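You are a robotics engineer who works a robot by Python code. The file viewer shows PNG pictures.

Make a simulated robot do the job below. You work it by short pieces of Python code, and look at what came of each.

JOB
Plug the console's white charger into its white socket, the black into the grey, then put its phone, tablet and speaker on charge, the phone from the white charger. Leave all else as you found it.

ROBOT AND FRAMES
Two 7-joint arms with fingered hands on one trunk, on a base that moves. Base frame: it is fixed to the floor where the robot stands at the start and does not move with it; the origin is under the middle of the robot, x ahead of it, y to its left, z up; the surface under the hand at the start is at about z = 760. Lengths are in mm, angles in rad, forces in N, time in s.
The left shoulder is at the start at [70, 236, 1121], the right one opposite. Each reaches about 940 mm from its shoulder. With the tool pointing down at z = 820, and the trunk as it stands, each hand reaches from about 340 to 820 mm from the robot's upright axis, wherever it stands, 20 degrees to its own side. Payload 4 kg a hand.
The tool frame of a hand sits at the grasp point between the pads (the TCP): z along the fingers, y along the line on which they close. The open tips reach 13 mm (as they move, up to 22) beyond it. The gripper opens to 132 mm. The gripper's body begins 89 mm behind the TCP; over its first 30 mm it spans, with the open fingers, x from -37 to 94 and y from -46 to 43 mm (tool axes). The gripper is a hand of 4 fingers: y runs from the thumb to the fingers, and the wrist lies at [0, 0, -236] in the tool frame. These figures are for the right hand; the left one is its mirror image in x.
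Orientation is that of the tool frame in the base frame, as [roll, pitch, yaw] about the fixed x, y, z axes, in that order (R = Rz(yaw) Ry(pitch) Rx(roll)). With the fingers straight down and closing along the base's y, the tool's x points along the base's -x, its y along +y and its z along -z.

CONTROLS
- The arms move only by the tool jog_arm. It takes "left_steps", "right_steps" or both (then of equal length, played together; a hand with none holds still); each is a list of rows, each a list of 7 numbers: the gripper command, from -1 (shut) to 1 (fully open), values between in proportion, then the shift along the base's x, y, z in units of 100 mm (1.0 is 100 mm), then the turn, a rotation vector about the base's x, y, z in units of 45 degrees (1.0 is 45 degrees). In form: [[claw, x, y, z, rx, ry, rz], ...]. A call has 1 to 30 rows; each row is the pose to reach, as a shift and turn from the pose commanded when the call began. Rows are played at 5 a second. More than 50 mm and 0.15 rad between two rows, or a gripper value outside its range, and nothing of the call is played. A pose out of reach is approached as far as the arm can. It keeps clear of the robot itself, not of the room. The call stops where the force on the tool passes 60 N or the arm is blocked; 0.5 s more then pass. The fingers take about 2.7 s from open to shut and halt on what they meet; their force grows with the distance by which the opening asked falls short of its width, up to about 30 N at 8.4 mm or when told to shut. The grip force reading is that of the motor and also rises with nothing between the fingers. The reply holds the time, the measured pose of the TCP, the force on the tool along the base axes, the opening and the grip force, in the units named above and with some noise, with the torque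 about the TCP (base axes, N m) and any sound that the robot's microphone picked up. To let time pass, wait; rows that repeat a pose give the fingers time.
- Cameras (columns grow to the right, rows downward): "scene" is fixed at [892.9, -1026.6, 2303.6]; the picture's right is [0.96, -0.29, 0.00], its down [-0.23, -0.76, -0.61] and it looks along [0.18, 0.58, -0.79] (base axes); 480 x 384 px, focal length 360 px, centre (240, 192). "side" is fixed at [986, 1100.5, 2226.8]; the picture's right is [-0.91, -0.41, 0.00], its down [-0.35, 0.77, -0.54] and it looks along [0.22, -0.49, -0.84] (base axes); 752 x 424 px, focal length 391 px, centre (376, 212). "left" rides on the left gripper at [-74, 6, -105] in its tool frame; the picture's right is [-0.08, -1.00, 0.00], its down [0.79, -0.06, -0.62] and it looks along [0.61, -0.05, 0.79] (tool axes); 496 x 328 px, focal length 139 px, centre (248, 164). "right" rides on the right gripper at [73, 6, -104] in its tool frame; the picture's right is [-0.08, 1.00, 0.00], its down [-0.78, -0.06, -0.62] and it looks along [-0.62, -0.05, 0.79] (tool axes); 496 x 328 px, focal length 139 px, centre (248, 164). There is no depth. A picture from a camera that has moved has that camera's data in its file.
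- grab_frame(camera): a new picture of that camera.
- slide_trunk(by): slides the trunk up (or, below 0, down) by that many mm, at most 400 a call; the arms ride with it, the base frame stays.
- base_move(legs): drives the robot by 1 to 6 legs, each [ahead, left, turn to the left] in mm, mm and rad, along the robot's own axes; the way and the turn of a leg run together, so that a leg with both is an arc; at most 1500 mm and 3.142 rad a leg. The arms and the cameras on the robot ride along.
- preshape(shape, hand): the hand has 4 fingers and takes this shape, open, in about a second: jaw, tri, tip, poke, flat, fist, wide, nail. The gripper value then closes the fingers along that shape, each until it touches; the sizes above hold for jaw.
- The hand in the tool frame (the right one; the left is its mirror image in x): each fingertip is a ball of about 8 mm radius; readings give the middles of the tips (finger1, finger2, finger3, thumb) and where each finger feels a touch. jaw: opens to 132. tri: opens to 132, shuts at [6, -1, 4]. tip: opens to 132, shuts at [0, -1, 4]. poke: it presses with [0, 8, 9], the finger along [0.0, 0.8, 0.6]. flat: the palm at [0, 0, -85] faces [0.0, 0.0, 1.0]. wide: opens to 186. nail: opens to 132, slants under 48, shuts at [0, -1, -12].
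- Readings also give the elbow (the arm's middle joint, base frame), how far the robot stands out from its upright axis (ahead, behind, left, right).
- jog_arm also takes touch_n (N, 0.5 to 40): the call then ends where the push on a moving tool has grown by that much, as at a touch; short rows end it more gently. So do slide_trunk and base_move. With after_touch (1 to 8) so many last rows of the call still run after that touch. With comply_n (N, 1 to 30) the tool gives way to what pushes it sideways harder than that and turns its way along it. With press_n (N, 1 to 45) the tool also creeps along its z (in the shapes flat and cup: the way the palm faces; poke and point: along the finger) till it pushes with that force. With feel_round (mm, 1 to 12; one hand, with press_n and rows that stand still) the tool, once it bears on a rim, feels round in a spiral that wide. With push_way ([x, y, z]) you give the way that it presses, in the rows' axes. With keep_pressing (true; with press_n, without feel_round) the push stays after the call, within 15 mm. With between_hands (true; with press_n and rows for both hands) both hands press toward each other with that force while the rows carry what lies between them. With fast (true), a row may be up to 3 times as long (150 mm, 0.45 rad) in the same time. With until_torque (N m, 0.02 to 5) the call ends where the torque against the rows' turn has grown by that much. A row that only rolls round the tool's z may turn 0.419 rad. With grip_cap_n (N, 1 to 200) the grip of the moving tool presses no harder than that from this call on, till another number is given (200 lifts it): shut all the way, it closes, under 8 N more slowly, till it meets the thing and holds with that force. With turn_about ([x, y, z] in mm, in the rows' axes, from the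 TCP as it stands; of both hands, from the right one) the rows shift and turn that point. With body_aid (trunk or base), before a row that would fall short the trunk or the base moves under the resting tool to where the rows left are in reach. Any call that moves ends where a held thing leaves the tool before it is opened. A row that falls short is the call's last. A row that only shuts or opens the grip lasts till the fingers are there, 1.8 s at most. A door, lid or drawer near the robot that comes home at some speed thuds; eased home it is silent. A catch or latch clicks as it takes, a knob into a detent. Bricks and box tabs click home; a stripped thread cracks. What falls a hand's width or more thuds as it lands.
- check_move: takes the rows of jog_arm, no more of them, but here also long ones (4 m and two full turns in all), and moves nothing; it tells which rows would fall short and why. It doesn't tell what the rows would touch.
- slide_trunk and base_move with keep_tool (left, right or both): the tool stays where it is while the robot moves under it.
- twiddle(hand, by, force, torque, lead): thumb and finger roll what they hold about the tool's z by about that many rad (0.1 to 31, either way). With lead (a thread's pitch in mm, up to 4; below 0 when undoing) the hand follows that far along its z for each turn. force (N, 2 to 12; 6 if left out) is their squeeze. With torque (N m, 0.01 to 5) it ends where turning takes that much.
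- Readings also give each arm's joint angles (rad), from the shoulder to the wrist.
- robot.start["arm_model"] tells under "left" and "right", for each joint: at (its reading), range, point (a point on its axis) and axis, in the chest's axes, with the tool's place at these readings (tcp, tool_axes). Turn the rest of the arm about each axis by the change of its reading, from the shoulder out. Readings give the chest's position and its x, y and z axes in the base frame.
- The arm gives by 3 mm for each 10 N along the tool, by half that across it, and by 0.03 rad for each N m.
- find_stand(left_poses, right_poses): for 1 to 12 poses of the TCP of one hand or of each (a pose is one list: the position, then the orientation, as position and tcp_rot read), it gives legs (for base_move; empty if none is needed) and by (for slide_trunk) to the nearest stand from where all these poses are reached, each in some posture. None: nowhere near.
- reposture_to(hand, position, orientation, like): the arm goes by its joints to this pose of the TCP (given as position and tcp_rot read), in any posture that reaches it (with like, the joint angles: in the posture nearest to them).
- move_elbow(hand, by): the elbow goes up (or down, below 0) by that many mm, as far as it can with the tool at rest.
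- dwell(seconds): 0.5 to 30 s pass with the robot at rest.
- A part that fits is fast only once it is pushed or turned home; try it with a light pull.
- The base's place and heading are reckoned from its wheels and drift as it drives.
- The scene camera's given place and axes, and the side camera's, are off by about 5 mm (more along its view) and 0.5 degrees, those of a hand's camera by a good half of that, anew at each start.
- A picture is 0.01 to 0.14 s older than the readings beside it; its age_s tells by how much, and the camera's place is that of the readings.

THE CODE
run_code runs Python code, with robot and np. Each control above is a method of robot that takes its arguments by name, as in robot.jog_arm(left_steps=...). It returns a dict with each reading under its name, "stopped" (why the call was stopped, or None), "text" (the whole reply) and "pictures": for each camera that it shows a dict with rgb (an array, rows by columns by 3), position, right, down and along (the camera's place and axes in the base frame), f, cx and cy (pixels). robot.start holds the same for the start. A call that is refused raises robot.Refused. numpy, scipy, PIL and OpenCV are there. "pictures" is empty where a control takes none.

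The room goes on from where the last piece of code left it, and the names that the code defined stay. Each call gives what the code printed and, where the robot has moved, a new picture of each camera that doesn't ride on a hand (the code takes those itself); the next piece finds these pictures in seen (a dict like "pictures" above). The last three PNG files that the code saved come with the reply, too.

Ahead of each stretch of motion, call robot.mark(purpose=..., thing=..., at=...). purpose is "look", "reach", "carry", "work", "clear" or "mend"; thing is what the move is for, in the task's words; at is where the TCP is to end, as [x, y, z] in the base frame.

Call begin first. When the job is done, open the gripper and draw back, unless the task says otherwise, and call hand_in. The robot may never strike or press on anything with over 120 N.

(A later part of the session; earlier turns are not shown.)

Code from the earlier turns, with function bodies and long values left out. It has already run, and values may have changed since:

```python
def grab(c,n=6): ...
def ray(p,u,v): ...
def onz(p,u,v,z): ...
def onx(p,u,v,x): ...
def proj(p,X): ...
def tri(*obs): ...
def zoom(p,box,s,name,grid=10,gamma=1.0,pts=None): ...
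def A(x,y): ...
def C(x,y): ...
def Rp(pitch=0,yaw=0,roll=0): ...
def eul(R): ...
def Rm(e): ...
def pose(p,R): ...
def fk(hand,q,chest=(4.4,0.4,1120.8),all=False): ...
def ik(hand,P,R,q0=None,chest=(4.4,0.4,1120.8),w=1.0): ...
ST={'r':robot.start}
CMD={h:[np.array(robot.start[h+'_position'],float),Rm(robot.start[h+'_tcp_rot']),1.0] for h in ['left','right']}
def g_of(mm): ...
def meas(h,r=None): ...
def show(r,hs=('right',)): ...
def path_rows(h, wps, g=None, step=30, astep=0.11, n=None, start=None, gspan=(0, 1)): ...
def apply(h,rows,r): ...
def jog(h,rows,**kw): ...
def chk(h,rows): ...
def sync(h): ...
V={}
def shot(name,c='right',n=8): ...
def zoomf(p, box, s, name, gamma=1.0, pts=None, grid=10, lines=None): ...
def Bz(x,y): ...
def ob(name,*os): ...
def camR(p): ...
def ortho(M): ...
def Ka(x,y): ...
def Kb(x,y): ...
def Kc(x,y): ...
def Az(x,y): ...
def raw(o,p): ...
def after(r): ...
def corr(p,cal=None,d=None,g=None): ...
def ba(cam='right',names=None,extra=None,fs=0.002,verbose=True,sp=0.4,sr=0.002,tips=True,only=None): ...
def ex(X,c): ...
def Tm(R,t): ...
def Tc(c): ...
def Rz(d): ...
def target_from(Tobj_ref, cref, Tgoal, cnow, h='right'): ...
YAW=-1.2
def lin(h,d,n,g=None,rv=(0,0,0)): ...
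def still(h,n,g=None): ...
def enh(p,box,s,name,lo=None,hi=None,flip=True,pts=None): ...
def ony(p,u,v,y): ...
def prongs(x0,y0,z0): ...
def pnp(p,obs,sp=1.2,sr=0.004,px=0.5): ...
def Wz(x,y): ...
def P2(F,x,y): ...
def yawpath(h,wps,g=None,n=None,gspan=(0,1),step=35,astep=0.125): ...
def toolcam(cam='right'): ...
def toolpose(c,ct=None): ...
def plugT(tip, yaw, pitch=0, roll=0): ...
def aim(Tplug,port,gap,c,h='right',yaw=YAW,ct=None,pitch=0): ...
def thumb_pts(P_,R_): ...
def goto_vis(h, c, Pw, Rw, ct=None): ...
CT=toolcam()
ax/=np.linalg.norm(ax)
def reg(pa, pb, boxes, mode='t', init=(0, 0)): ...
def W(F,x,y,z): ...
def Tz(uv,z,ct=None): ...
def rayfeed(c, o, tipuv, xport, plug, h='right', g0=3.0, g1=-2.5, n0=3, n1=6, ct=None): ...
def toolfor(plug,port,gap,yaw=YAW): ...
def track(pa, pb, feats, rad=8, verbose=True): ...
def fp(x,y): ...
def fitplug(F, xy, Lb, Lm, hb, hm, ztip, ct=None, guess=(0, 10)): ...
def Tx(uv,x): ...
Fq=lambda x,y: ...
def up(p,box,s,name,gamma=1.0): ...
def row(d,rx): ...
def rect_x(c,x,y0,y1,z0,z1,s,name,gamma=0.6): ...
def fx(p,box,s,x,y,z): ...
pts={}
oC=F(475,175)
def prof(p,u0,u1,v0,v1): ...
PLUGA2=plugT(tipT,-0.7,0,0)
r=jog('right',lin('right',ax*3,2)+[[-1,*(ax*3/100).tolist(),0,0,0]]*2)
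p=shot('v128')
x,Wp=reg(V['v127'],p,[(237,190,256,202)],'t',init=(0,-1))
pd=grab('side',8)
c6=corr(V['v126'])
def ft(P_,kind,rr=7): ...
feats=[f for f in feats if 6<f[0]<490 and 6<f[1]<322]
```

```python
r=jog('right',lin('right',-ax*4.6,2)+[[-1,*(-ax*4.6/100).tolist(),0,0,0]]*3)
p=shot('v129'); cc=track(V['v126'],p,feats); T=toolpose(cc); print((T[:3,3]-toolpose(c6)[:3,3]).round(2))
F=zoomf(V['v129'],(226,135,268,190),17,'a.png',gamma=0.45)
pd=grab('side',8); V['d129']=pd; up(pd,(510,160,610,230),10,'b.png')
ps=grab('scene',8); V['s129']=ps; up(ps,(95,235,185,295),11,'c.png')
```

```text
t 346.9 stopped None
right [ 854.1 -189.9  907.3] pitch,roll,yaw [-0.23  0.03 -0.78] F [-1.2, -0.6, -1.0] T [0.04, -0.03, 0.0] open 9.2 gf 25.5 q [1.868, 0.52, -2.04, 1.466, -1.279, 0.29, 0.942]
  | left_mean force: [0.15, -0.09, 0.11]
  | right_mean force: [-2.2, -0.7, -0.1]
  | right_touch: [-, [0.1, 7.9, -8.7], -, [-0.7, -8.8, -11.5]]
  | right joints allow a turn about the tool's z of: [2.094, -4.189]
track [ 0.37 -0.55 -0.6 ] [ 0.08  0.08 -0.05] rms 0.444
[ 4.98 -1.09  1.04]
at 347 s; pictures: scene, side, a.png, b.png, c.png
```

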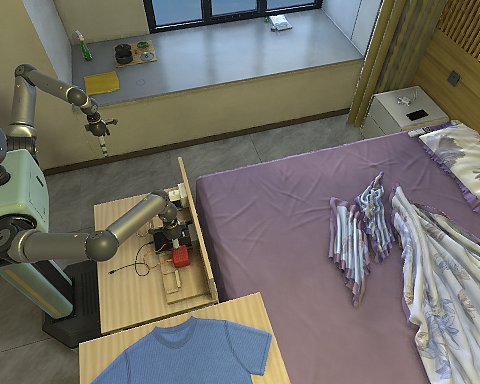

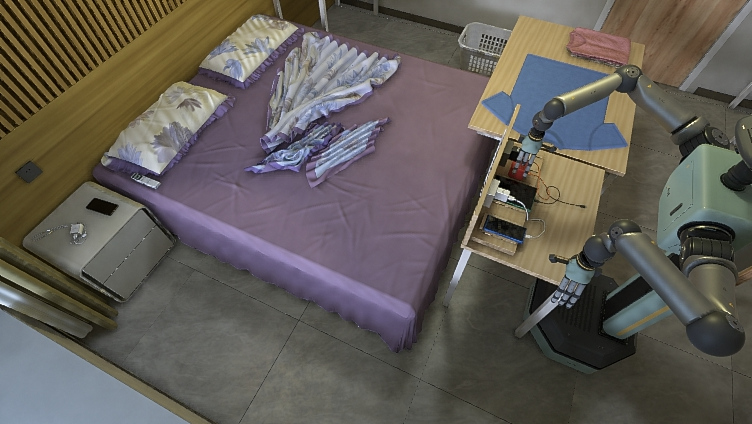

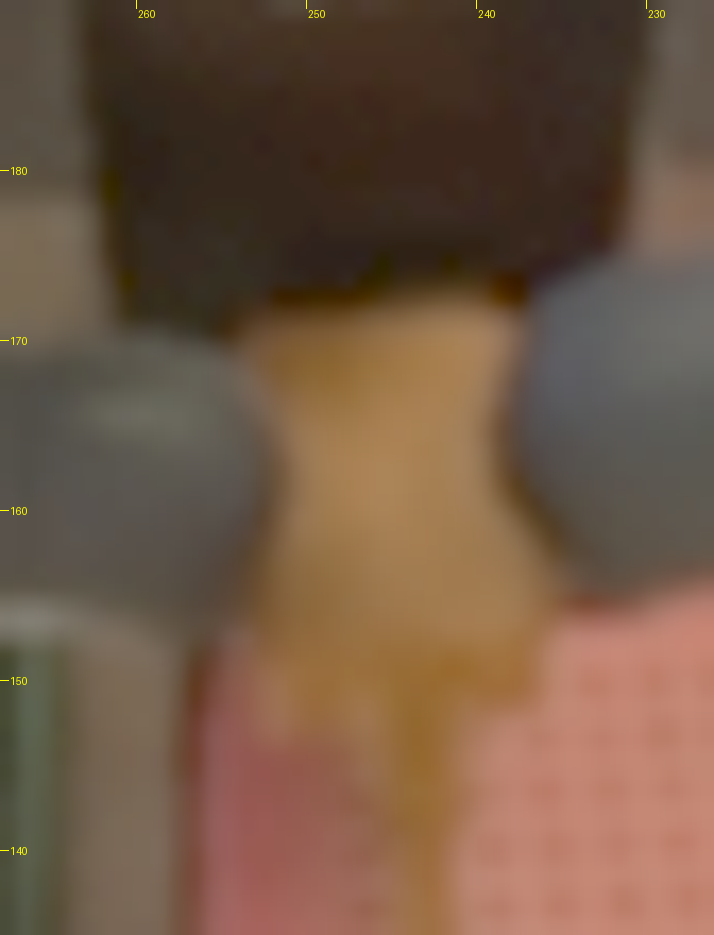

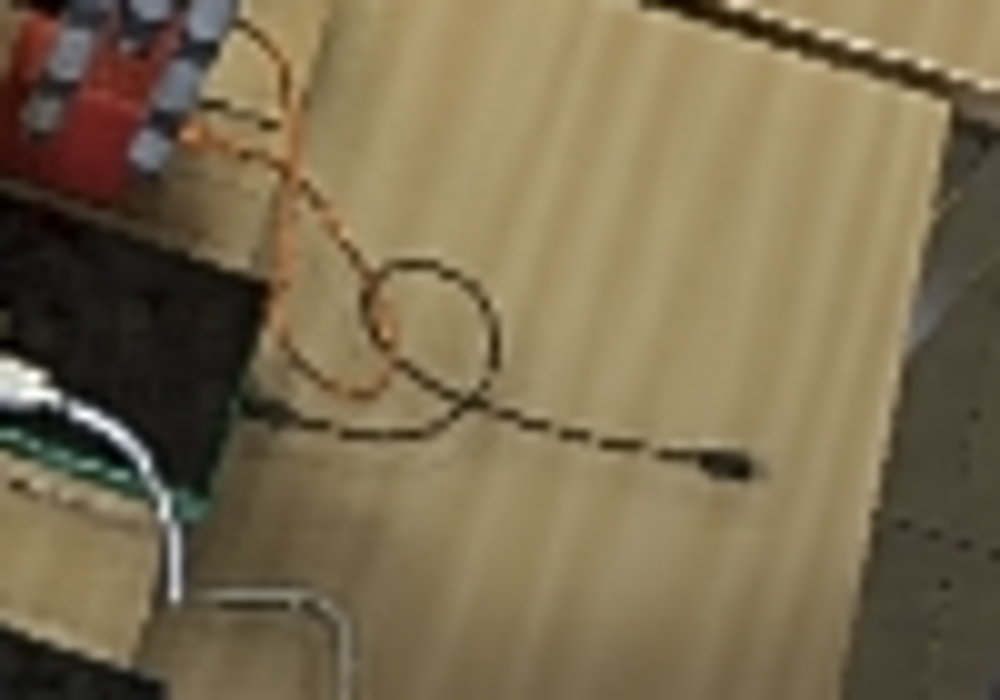

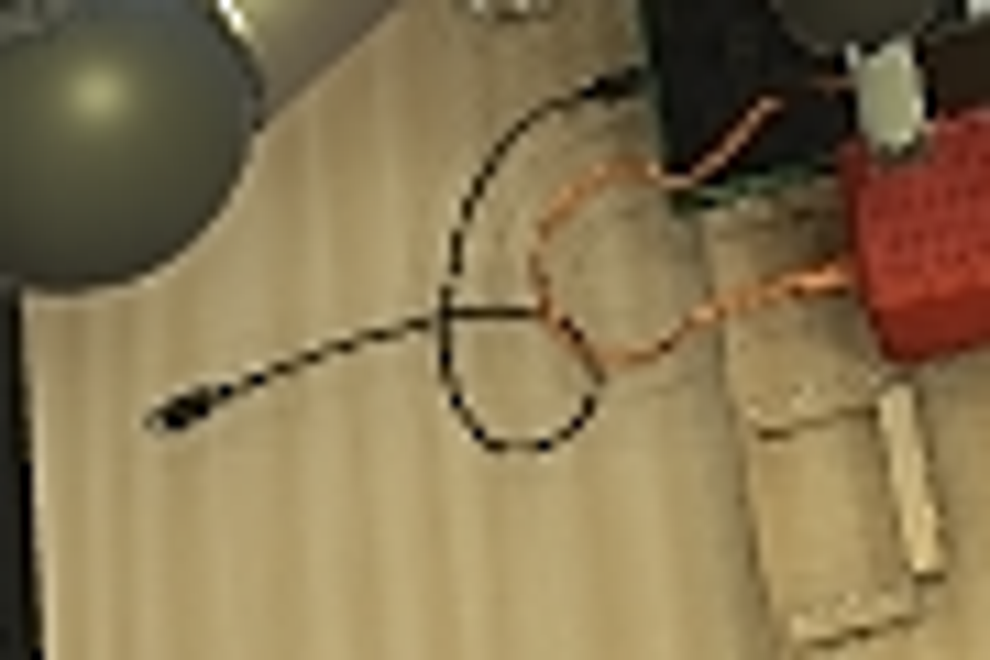

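```python
r=jog('right',[[-1,*(-ax*1.9/100).tolist(),0,0,0]]*4)
fm=r['right_mean force'] if 'right_mean force' in r else r['right_force']; print(fm)
if fm[0]>0.9:
    robot.mark(purpose='clear',thing='speaker cable wide plug',at=[820,-190,945])
    sync('right'); P,R=meas('right'); g=g_of(30); CMD['right'][2]=g
    rows=[[g,0.008,0,0,0,0,0]]+path_rows('right',[(P+[-2,0,16],R),(P+[-30,0,38],Rp(0,12,0.3))],n=5)
    r=jog('right',rows)
p=shot('v130')
F=zoomf(p,(0,0,496,328),2.4,'a.png',gamma=0.7,grid=20)
```

```text
t 347.8 stopped None
right [ 854.  -190.   910.4] pitch,roll,yaw [-0.23  0.03 -0.78] F [3.2, -0.4, -0.2] T [0.01, -0.04, 0.01] open 9.2 gf 25.6 q [1.869, 0.522, -2.039, 1.471, -1.279, 0.288, 0.944]
  | left_mean force: [-0.18, 0.05, -0.19]
  | right_mean force: [2.26, -0.57, 0.37]
  | right_touch: [-, [0.1, 7.2, -9.3], -, [-0.9, -9.0, -9.8]]
  | right joints allow a turn about the tool's z of: [2.094, -4.189]
[2.26, -0.57, 0.37]
t 350.4 stopped None
right [ 822.5 -190.   944.3] pitch,roll,yaw [ 0.23  0.26 11.95] F [-0.6, -0.3, 0.3] T [0.01, -0.04, 0.0] open 31.6 gf 0.0 q [2.009, 0.571, -2.098, 1.646, -1.258, 0.342, 0.822]
  | right joints allow a turn about the tool's z of: [2.269, -4.014]
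at 350 s; pictures: scene, side, a.png
```

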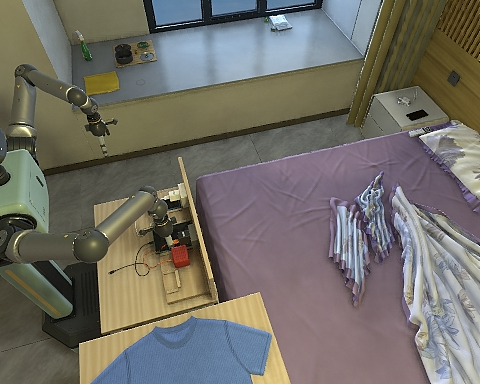

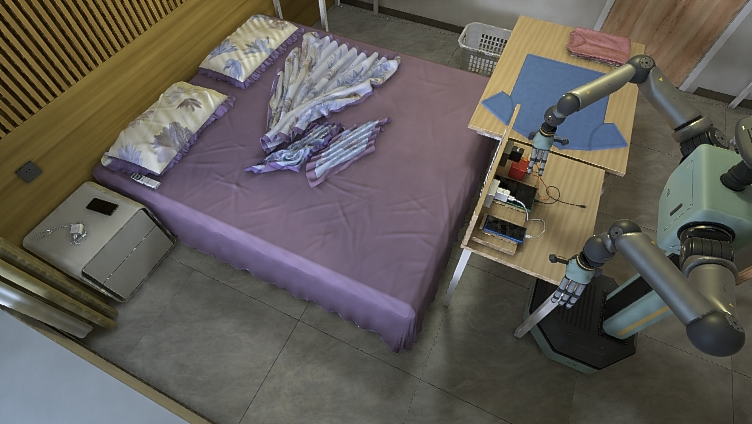

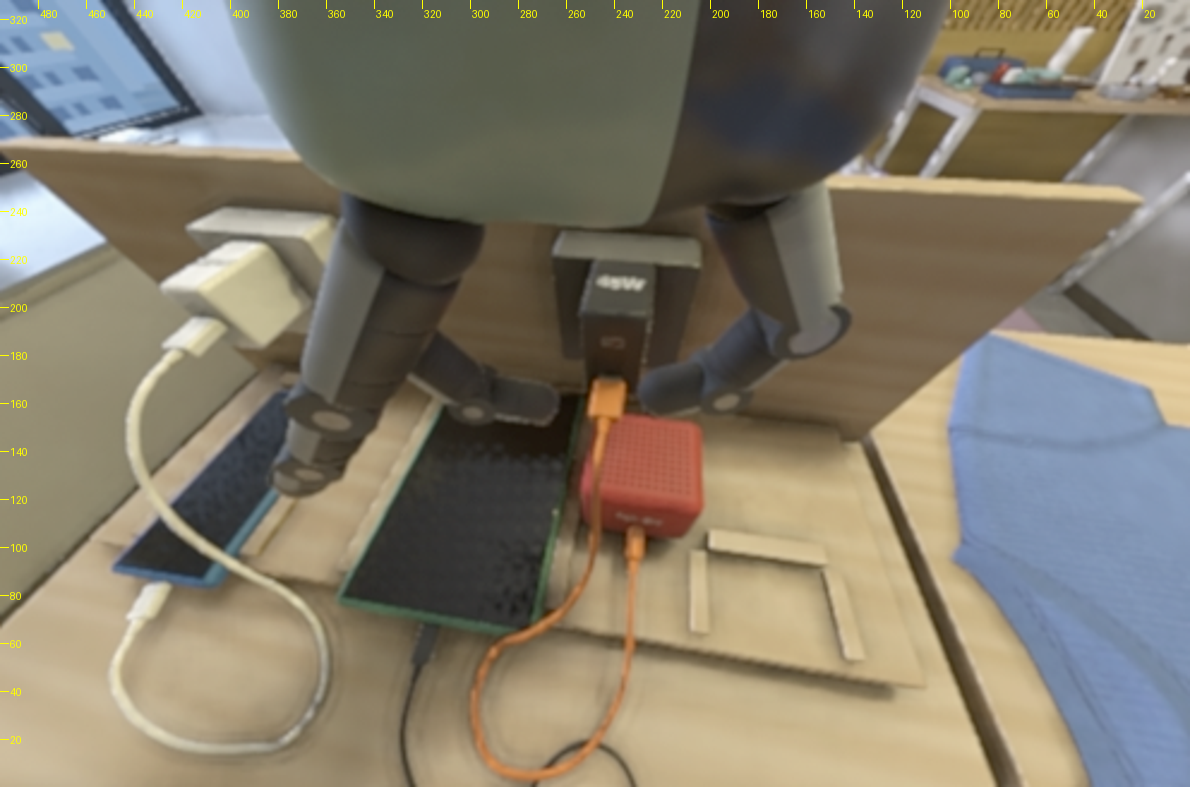

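```python
robot.mark(purpose='reach',thing='tablet cable free plug',at=[541,-169,795])
rows=yawpath('right',[((730,-186,935),(0,62,0.3)),((610,-174,870),(0,140,0.7)),((541,-169,793),(0,189,0.7))],g=g_of(22),astep=0.14)
print(len(rows)); print(robot.check_move(right_steps=rows)['text'][:400])
r=jog('right',rows)
p=shot('v131')
F=zoomf(p,(200,100,300,190),10,'a.png',gamma=0.9)
F0=zoomf(p,(0,0,496,328),2.4,'b.png',gamma=0.8,grid=40)
```

```text
27
every row is in reach
right fingertips at the last pose, as now bent (base frame): [[577.0, -266.0, 801.0], [542.0, -192.0, 801.0], [532.0, -274.0, 803.0], [535.0, -145.0, 803.0]]
t 356.2 stopped None
right [ 539.3 -169.3  789.6] pitch,roll,yaw [ 1.1000e-01  9.5000e-01 -1.7106e+02] F [0.1, 0.3, -0.3] T [0.03, -0.01, -0.02] open 22.3 gf 0.1 q [1.674, 0.675, -2.211, 2.477, -1.147, -0.389, -1.604]
  | right joints allow a turn about the tool's z of: [4.538, -1.396]
at 356 s; pictures: scene, side, a.png, b.png
```

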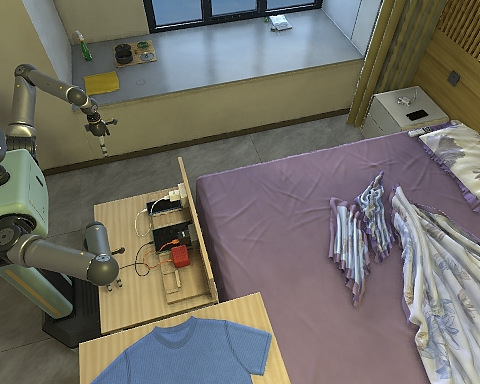

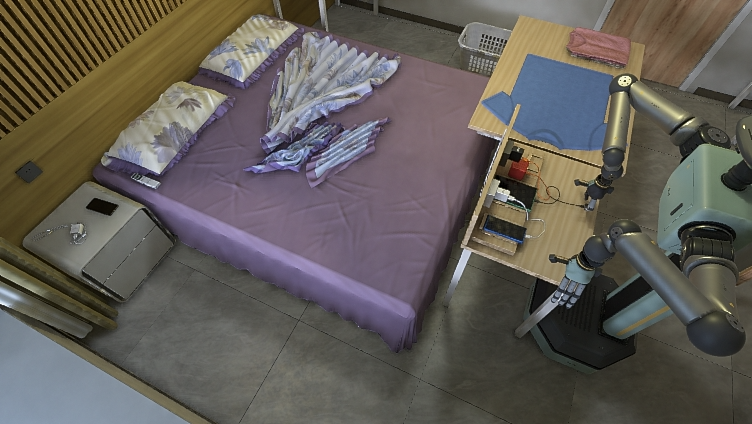

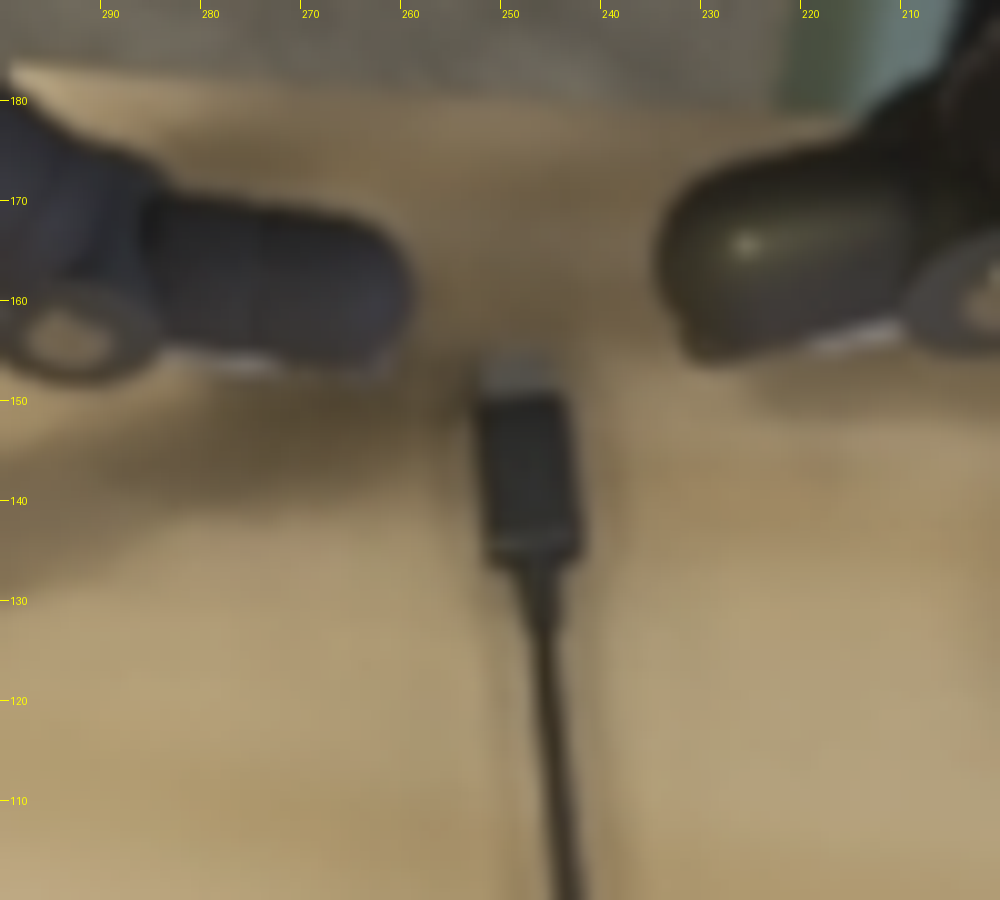

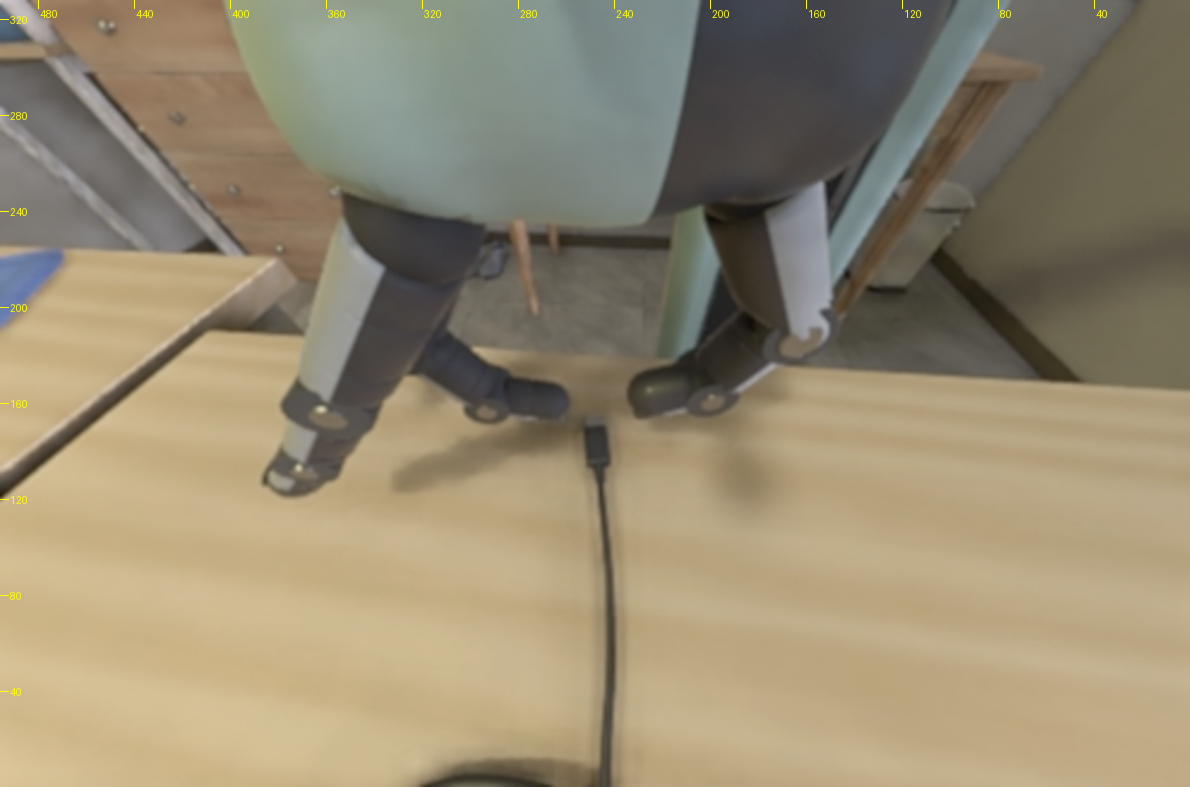

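```python
c=corr(V['v131']); Tp=toolpose(c); Ti=np.linalg.inv(Tp)
for nm,(x,y,z) in dict(sl=(476,400,766.8),sr=(565,393,766.8),rl=(486,548,766.8),rr=(582,540,766.8),tl=(481,356,765),tr=(546,352,765),cord=(572,890,762.5)).items():
    q=W(F,x,y,z); pts[nm]=q; print(nm,q.round(1),(Ti@np.r_[q,1])[:3].round(1))
print(Tp[:3,3], meas('right')[0],CMD['right'][0])
```

```text
sl [ 532.1 -176.7  766.8] [-9.1  3.9 22.3]
sr [ 530.4 -166.7  766.8] [-9.2 -6.2 22.1]
rl [ 550.3 -173.8  766.8] [ 9.4  3.8 22.2]
rr [ 548.7 -163.8  766.8] [ 9.3 -6.3 22. ]
tl [ 524.8 -177.   765. ] [-16.3   3.   24.1]
tr [ 523.7 -169.4  765. ] [-16.3  -4.7  23.9]
cord [ 582.3 -162.8  762.5] [42.6 -2.2 26.3]
[ 540.49760667 -171.03272714  788.95365067] [ 539.3 -169.3  789.6] [ 541. -169.  793.]
at 356 s; pictures: none, as the robot has not moved
```

```python
P,R=CMD['right'][:2]
d=Tp[:3,:3]@np.array([3.8,0.8,0])
tgt=P+d; tgt[2]=P[2]-(789.3-759.6)
robot.mark(purpose='reach',thing='tablet cable free plug',at=np.round(tgt-[1,0,3]).tolist())
rows=yawpath('right',[((tgt[0],tgt[1],tgt[2]+12),(0,189,0.5)),(tgt,(0,189,0.5))],n=5)
r=jog('right',rows)
r=jog('right',still('right',3),press_n=4)
p=shot('v132',n=4)
F=zoomf(p,(210,130,290,200),12,'a.png',gamma=0.9)
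```

```text
t 357.5 stopped None
right [ 540.9 -169.9  762.1] pitch,roll,yaw [ 1.7000e-01  6.1000e-01 -1.7106e+02] F [0.0, 1.1, 1.1] T [0.02, 0.0, -0.01] open 22.7 gf 0.1 q [1.555, 0.705, -2.182, 2.405, -1.145, -0.456, -1.691]
  | right joints allow a turn about the tool's z of: [4.712, -1.222]
t 358.4 stopped None
right [ 541.4 -170.   757.7] pitch,roll,yaw [ 1.1000e-01  6.6000e-01 -1.7106e+02] F [-0.3, 0.6, -0.2] T [0.01, -0.01, -0.01] open 22.7 gf 0.1 q [1.548, 0.705, -2.183, 2.398, -1.14, -0.463, -1.698]
  | left_mean force: [-0.1, 0.16, -0.02]
  | right_mean force: [-0.16, 0.21, 0.07]
  | right joints allow a turn about the tool's z of: [4.712, -1.222]
at 358 s; pictures: scene, side, a.png
```

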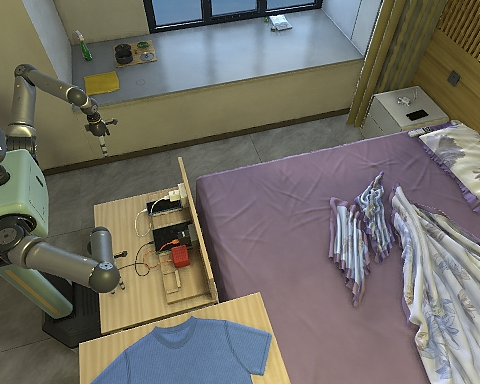

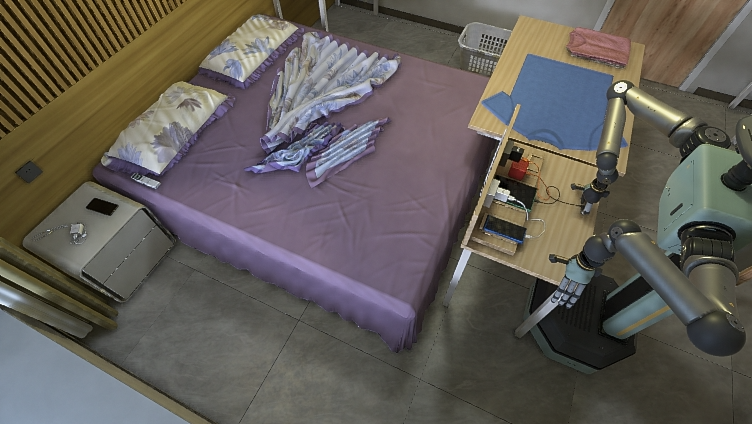

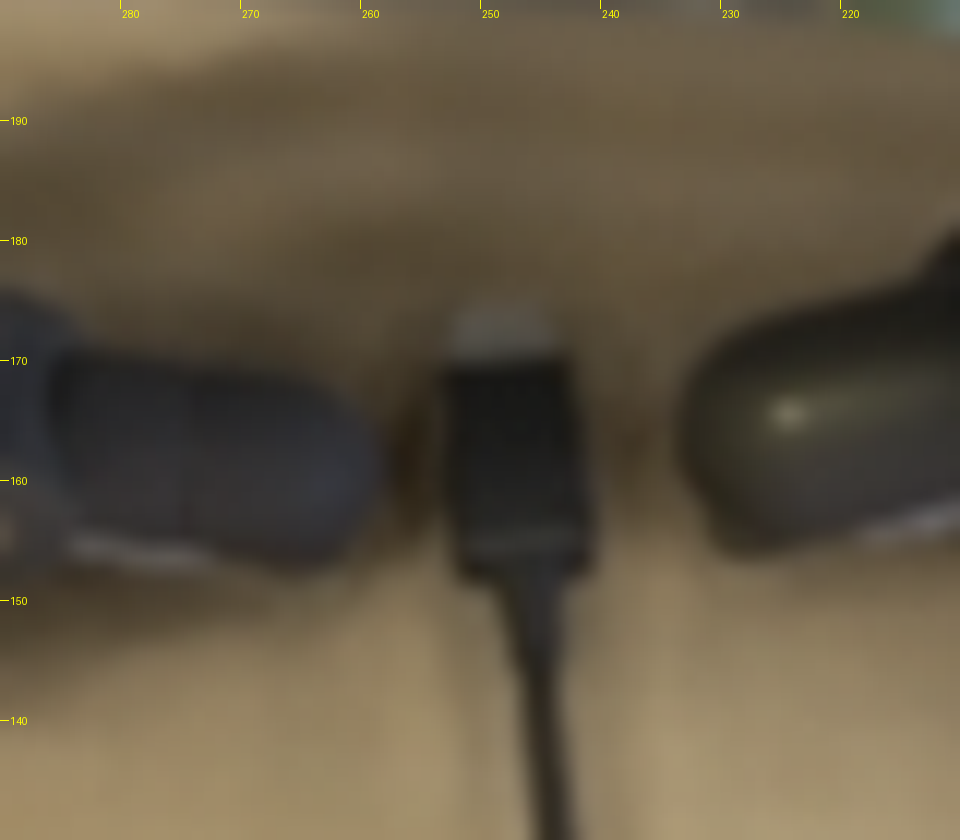

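```python
print(Tz(F(505,360)[1:],-8.5).round(1),Tz(F(522,540)[1:],-8.5).round(1))
r=jog('right',still('right',3),press_n=4)
if r['right_force'][2]<2: r=jog('right',still('right',2),press_n=4)
r=jog('right',still('right',2,-1),press_n=4,grip_cap_n=28)
print(r['right_fingertips'])
robot.mark(purpose='carry',thing='tablet cable free plug',at=[542,-170,790])
sync('right')
r=jog('right',[[-1,0,0,z/100,0,0,0] for z in (5,12,21,32)])
print(r['right_fingertips'])
p=shot('v133')
F=zoomf(p,(210,130,290,200),12,'a.png',gamma=0.8)
```

```text
[-12.1  -1.4  -8.5] [ 5.7 -1.3 -8.5]
t 359.5 stopped None
right [ 541.4 -168.9  757.1] pitch,roll,yaw [ 1.1000e-01  6.1000e-01 -1.7106e+02] F [-1.4, 1.0, 4.1] T [-0.02, 0.02, 0.0] open 22.8 gf 0.0 q [1.545, 0.705, -2.183, 2.395, -1.136, -0.464, -1.703]
  | left_mean force: [-0.07, 0.11, 0.01]
  | right_mean force: [-0.46, 0.2, 2.81]
  | right_touch: [-, [0.5, 18.3, -2.9], -, [-0.1, -21.2, -3.9]]
  | right joints allow a turn about the tool's z of: [4.712, -1.222]
t 360.4 stopped None
right [ 541.8 -168.9  757.5] pitch,roll,yaw [ 1.1000e-01  6.6000e-01 -1.7106e+02] F [0.2, -0.8, 5.9] T [-0.01, 0.0, -0.03] open 9.6 gf 14.2 q [1.546, 0.703, -2.183, 2.395, -1.138, -0.464, -1.7]
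  | left_mean force: [0.47, 0.14, -0.22]
  | right_mean force: [-0.21, 0.7, 4.81]
  | right_touch: [-, [-0.5, 7.9, -5.7], -, [-0.3, -12.3, -6.0]]
  | right joints allow a turn about the tool's z of: [4.712, -1.222]
[[22.7, 100.1, -10.0], [-0.4, 10.6, -10.9], [-22.7, 99.7, -10.1], [-0.1, -15.4, -12.5]]
t 361.7 stopped None
right [ 540.8 -170.5  787. ] pitch,roll,yaw [ 1.1000e-01  6.1000e-01 -1.7118e+02] F [0.1, 0.8, 0.1] T [-0.02, -0.01, -0.02] open 5.2 gf 28.2 q [1.618, 0.719, -2.147, 2.468, -1.192, -0.394, -1.632]
  | right_touch: [-, [-1.1, 3.4, -5.7], -, [-0.6, -8.2, -6.5]]
  | right joints allow a turn about the tool's z of: [4.538, -1.396]
[[23.2, 83.0, 1.1], [0.0, 10.1, -10.7], [-23.0, 86.4, 1.0], [0.0, -14.6, -12.7]]
at 362 s; pictures: scene, side, a.png
```

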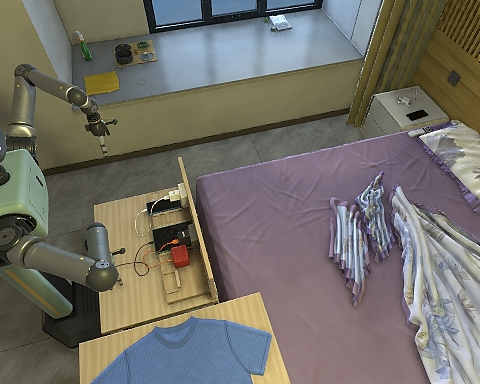

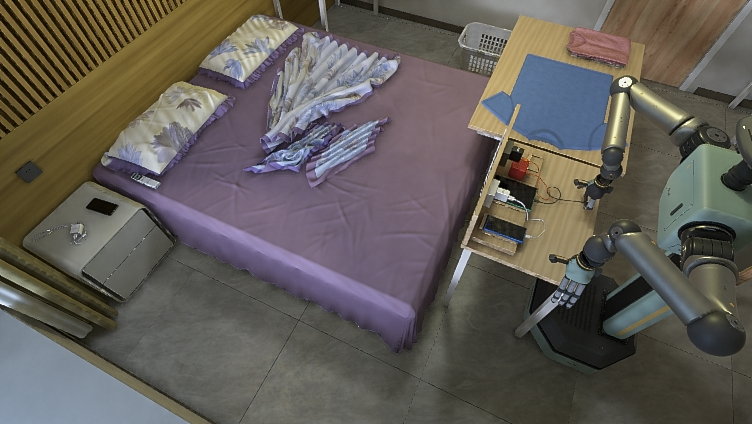

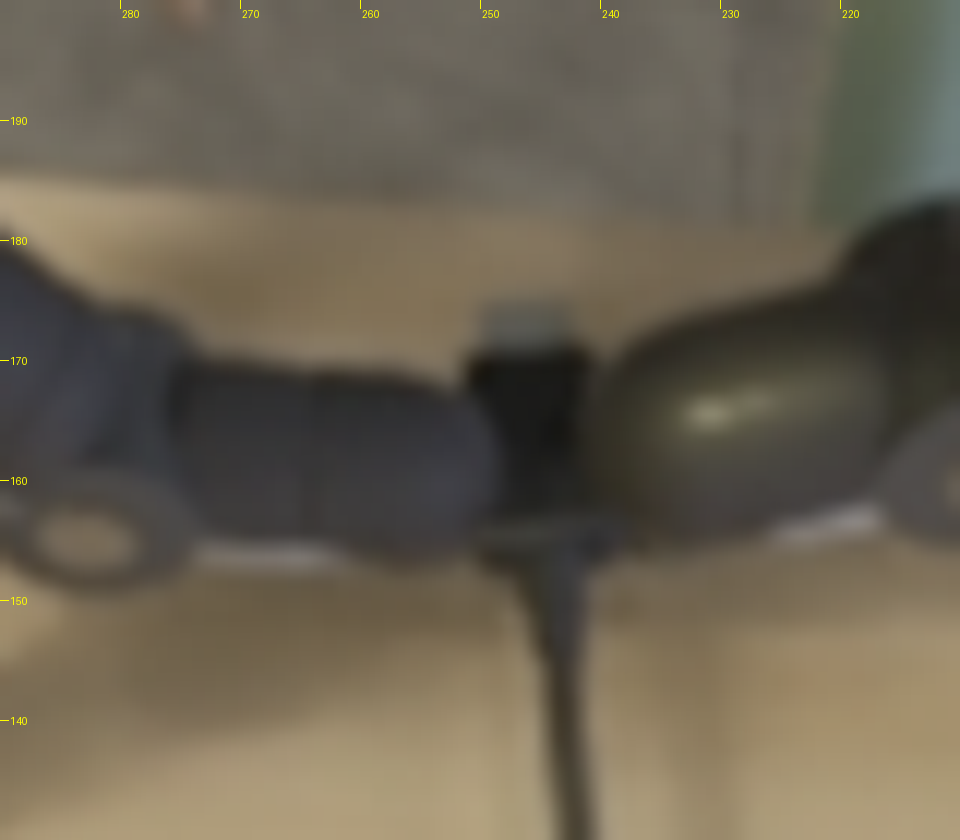

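```python
PLUGC=fitplug(F,[(526,300),(528,347),(545,527)],17.8,7,6,2.6,-6.5,guess=(0,0))
portC=np.array([871,-193,941.8])
Rt=Rp(0,YAW,0.2); Pt=portC-Rt@PLUGC[:3,3]-ax*18
robot.mark(purpose='carry',thing='tablet cable free plug',at=np.round(Pt).tolist())
rows=path_rows('right',[((560,-165,838),Rp(0,172,0.5)),((640,-150,905),Rp(0,115,0.3)),((730,-160,945),Rp(0,50,0.3)),((798,-184,942),Rp(0,8,0.3)),(Pt,Rt)],step=32,astep=0.125,n=30)
print(len(rows),Pt.round(1)); print(robot.check_move(right_steps=rows)['text'][:300])
r=jog('right',rows)
p=shot('v134')
F=zoomf(p,(222,145,274,205),15,'a.png',gamma=0.55)
F0=zoomf(p,(0,0,496,328),2.4,'b.png',gamma=0.7,grid=40)
pd=grab('side',4); up(pd,(480,130,600,250),8,'c.png')
```

```text
tip [-19.3  -3.5  -6.5] yaw,pitch [-1.2 -0.5] res [ 0.1  0.  -0.2 -0.1  0.   0.  -0. ]
30 [ 833.8 -188.7  935.3]
every row is in reach
right fingertips at the last pose, as now bent (base frame): [[813.0, -106.0, 932.0], [834.0, -180.0, 944.0], [859.0, -105.0, 932.0], [834.0, -204.0, 946.0]]
t 368.1 stopped None
right [ 836.8 -188.9  933.6] pitch,roll,yaw [-0.11 -0.03 -0.89] F [-0.5, -0.3, -0.2] T [-0.01, -0.01, 0.0] open 5.2 gf 27.9 q [1.972, 0.543, -2.1, 1.58, -1.251, 0.337, 1.016]
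  | right_touch: [-, [0.3, 3.9, -5.1], -, [1.0, -8.3, -5.3]]
  | right joints allow a turn about the tool's z of: [1.92, -4.189]
at 368 s; pictures: scene, side, a.png, b.png, c.png
```

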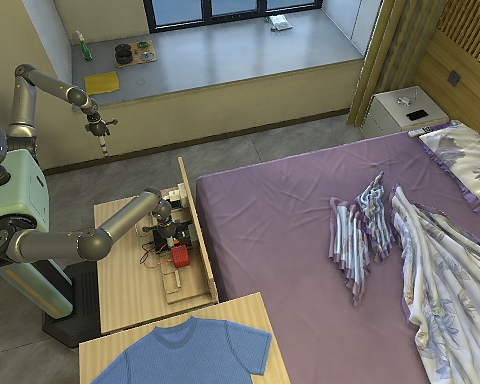

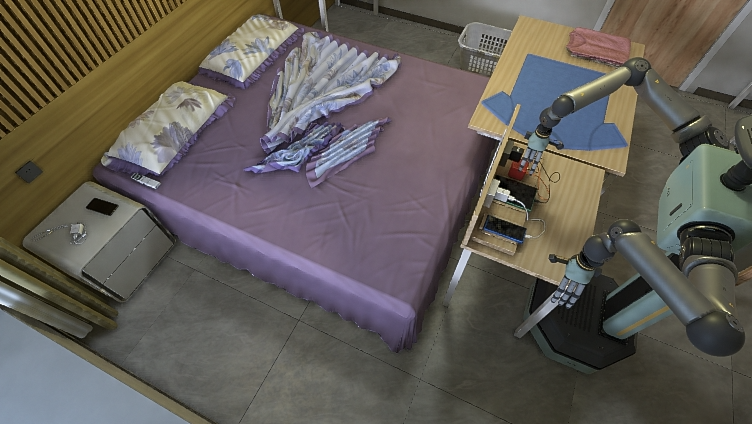

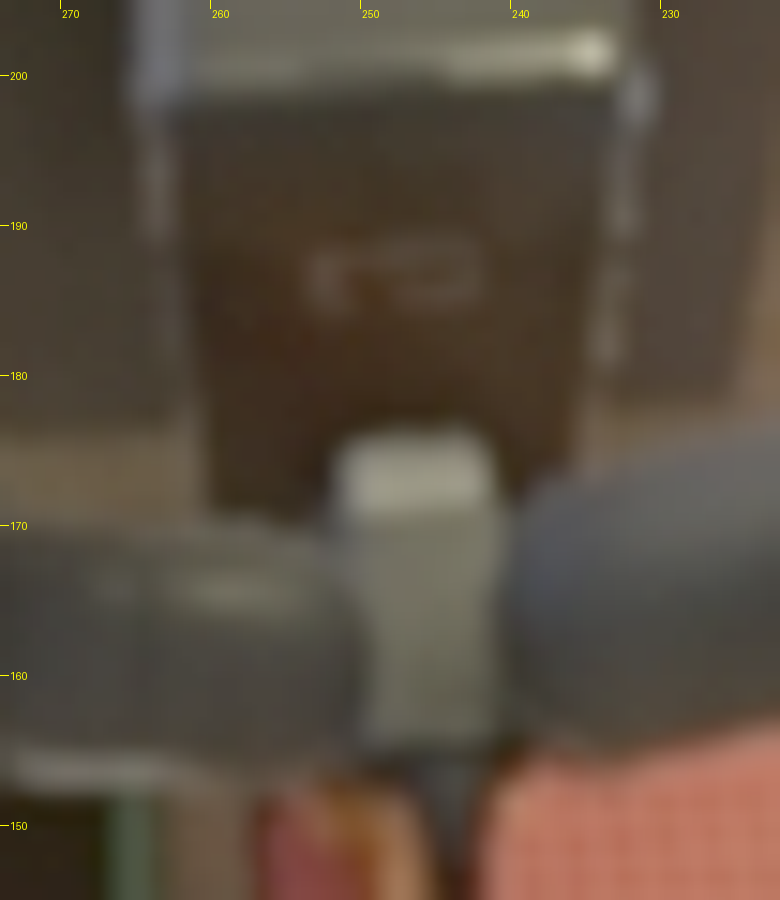

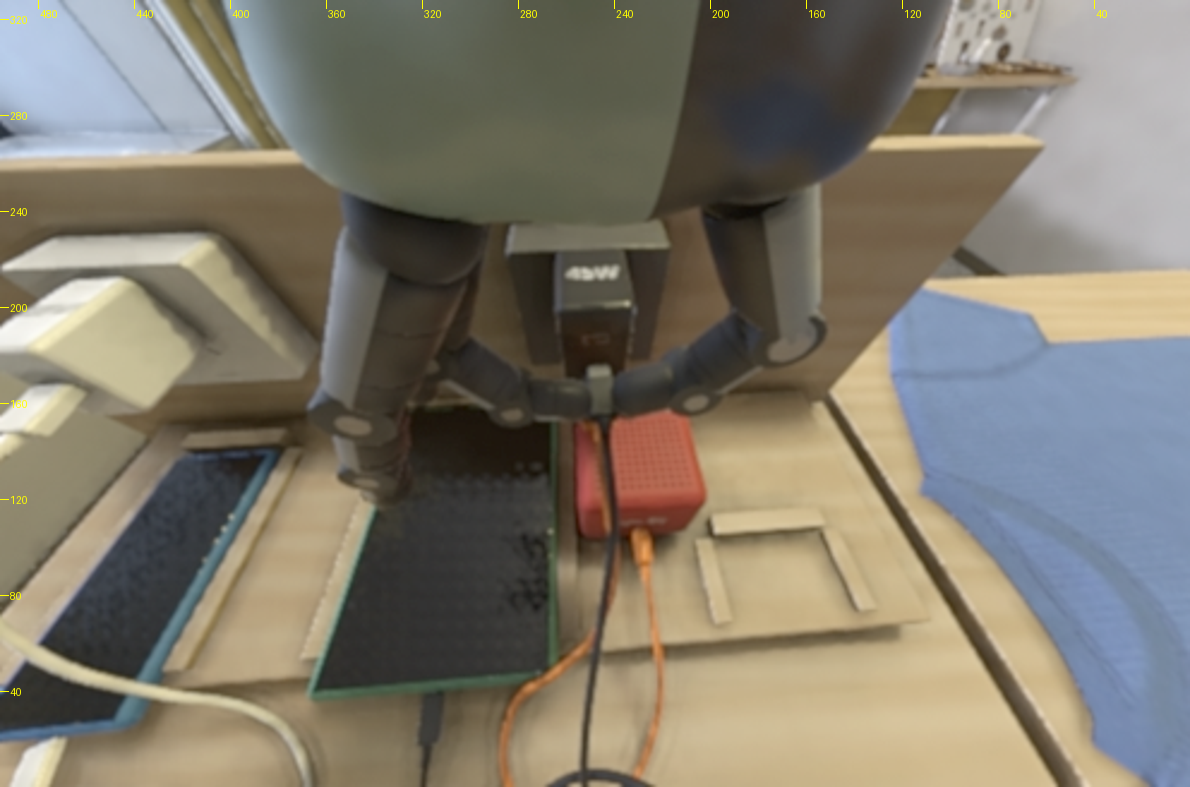

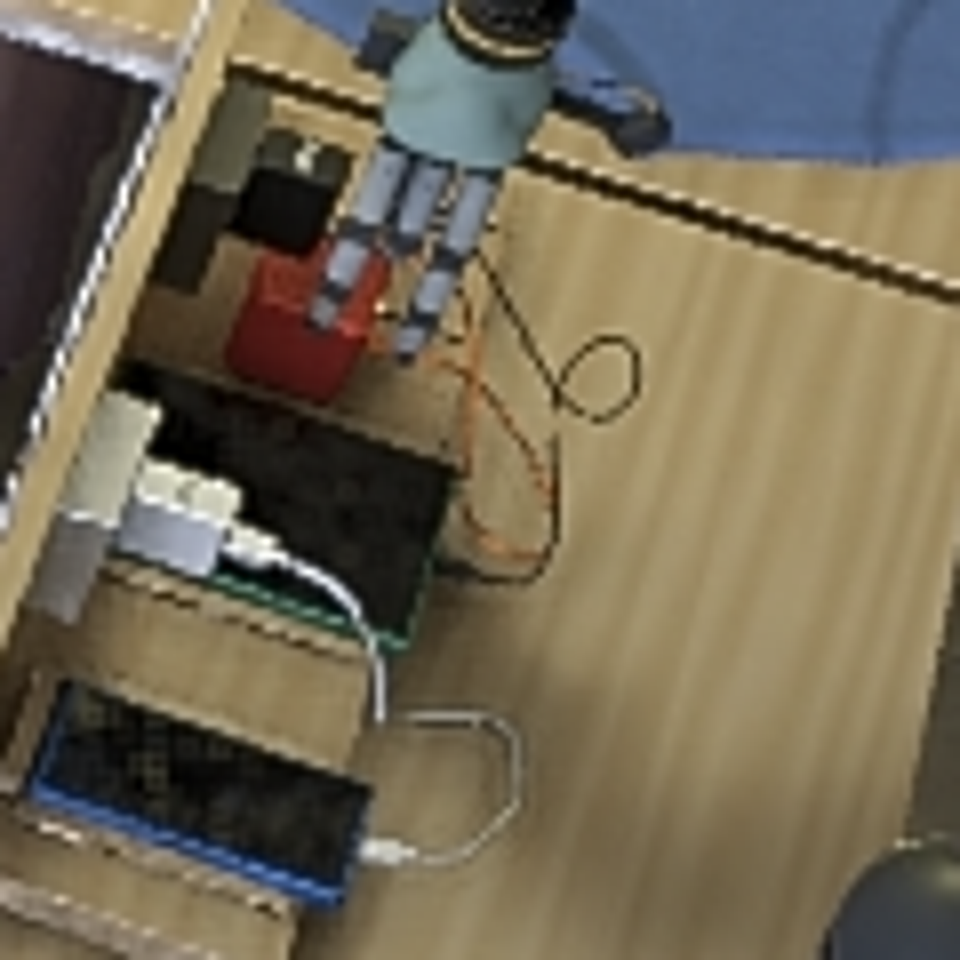

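```python
c=corr(V['v134'])
oC2=F(393,277); print(oC2[1:], onx(c,*oC2[1:],871).round(1))
print(tri((c,*oC2[1:]),(corr(V['v124']),*oC[1:]),(corr(V['v125']),246.6,200.65),(corr(V['v126']),245.6,197.9)))
PLUGC=fitplug(F,[(413,441),(420,510),(430,738)],17.8,7,6,2.6,-6.5,guess=(0,0))
tipuvC=proj(CT,PLUGC[:3,3]); print(tipuvC)
portC=onx(c,*oC2[1:],870.3)
PLUGC=plugT(PLUGC[:3,3],-0.6,0,0)
Pt,Rt,e=aim(PLUGC,portC,5.5,c)
robot.mark(purpose='carry',thing='tablet cable free plug',at=np.round(Pt).tolist())
r=jog('right',path_rows('right',[(Pt,Rt)],n=4))
p=shot('v135',n=12); c=corr(p); print('pred',proj(c,portC))
F=zoomf(p,(226,150,270,205),16,'a.png',gamma=0.55)
```

```text
(247.8, 186.53333333333333) [ 871.  -193.7  941.9]
(array([ 871.55449056, -193.24601724,  940.89236201]), [[0.4, -0.3], [-0.2, -0.4], [-0.3, 0.4], [-0.1, 0.5]])
tip [-20.   -3.5  -6.5] yaw,pitch [-2.3  2.6] res [-0.1 -0.1  0.1  0.2 -0.  -0.1  0. ]
[246.41023451 174.67055344]
port - tip (along, left, up) [14.56  0.44  2.96] plug rpy [ 0.1  0.  -1.5] tool [ 835.8 -189.9  933.1]
t 369.5 stopped None
right [ 842.6 -190.3  934.9] pitch,roll,yaw [ 0.11  0.03 -0.84] F [0.2, -0.4, -0.5] T [-0.04, 0.03, 0.02] open 5.2 gf 28.3 q [1.984, 0.522, -2.126, 1.55, -1.236, 0.36, 1.004]
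  | right_touch: [-, [0.0, 3.5, -5.2], -, [0.2, -7.8, -5.2]]
  | right joints allow a turn about the tool's z of: [2.094, -4.189]
pred [246.40702433 179.63887936]
at 370 s; pictures: scene, side, a.png
```

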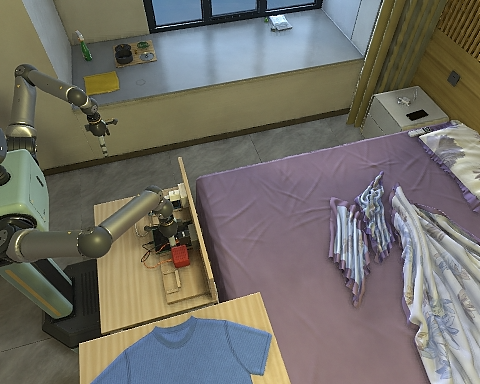

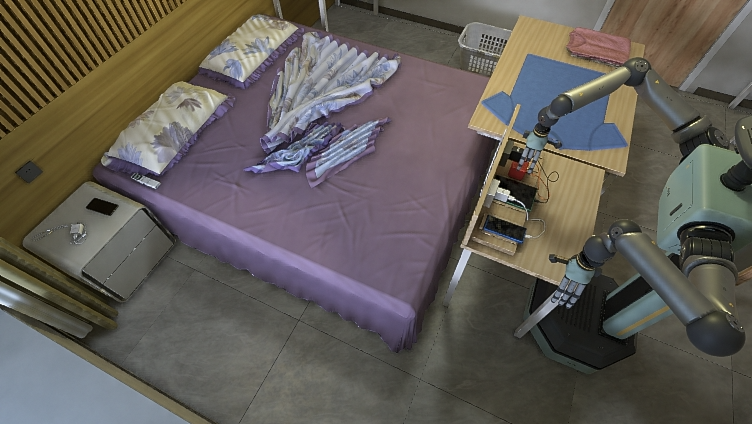

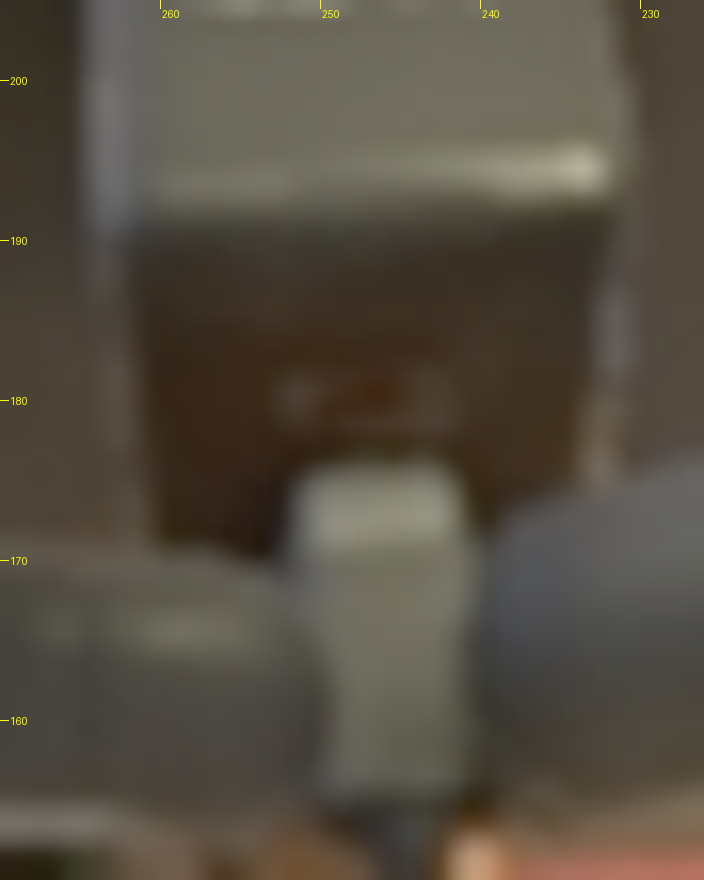

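```python
robot.mark(purpose='work',thing='tablet cable plug into the black charger',at=[851,-190,936])
rows=rayfeed(c,(None,246.95,180.1),(246.4,174.6),870.5,PLUGC,g0=2.5,g1=-1.5,n0=3,n1=5)
r=jog('right',rows,touch_n=1.5)
p=shot('v136',n=12); c=corr(p)
x,Wp=reg(V['v135'],p,[(228,188,268,204),(228,176,236,190),(260,174,268,190)],'s',init=(-0.5,-5)); print(x,Wp(246.95,180.1))
F=zoomf(p,(226,150,270,205),16,'a.png',gamma=0.55)
```

```text
tip [-19.9  -3.5  -6.5] port-tip [ 7.53 -0.11  0.39] ray [ 1.   -0.1  -1.08] a [5.03 0.15 3.1 ] b [ 9.03 -0.26 -1.23]
t 371.0 stopped stopped in row 5 (right hand): the force on the tool changed by as much as was asked; the commanded pose now lies on the row's line, as far along as the tool got
right [ 849.  -189.7  938.3] pitch,roll,yaw [ 0.06  0.03 -0.84] F [1.0, -0.3, -1.0] T [-0.03, 0.03, 0.0] open 5.1 gf 27.6 q [1.984, 0.51, -2.126, 1.525, -1.241, 0.372, 0.99]
  | right_touch: [-, [0.2, 4.3, -4.3], -, [0.2, -7.7, -5.6]]
  | right joints allow a turn about the tool's z of: [2.094, -4.189]
  | stopped in row 5 (right hand): the force on the tool changed by as much as was asked; the commanded pose now lies on the row's line, as far along as the tool got
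[-3.34309500e-01 -4.84055569e+00 -2.01220909e-02  6.61515595e-03  4.34328543e-03] [246.65984774 175.17285532]
at 371 s; pictures: scene, side, a.png
```

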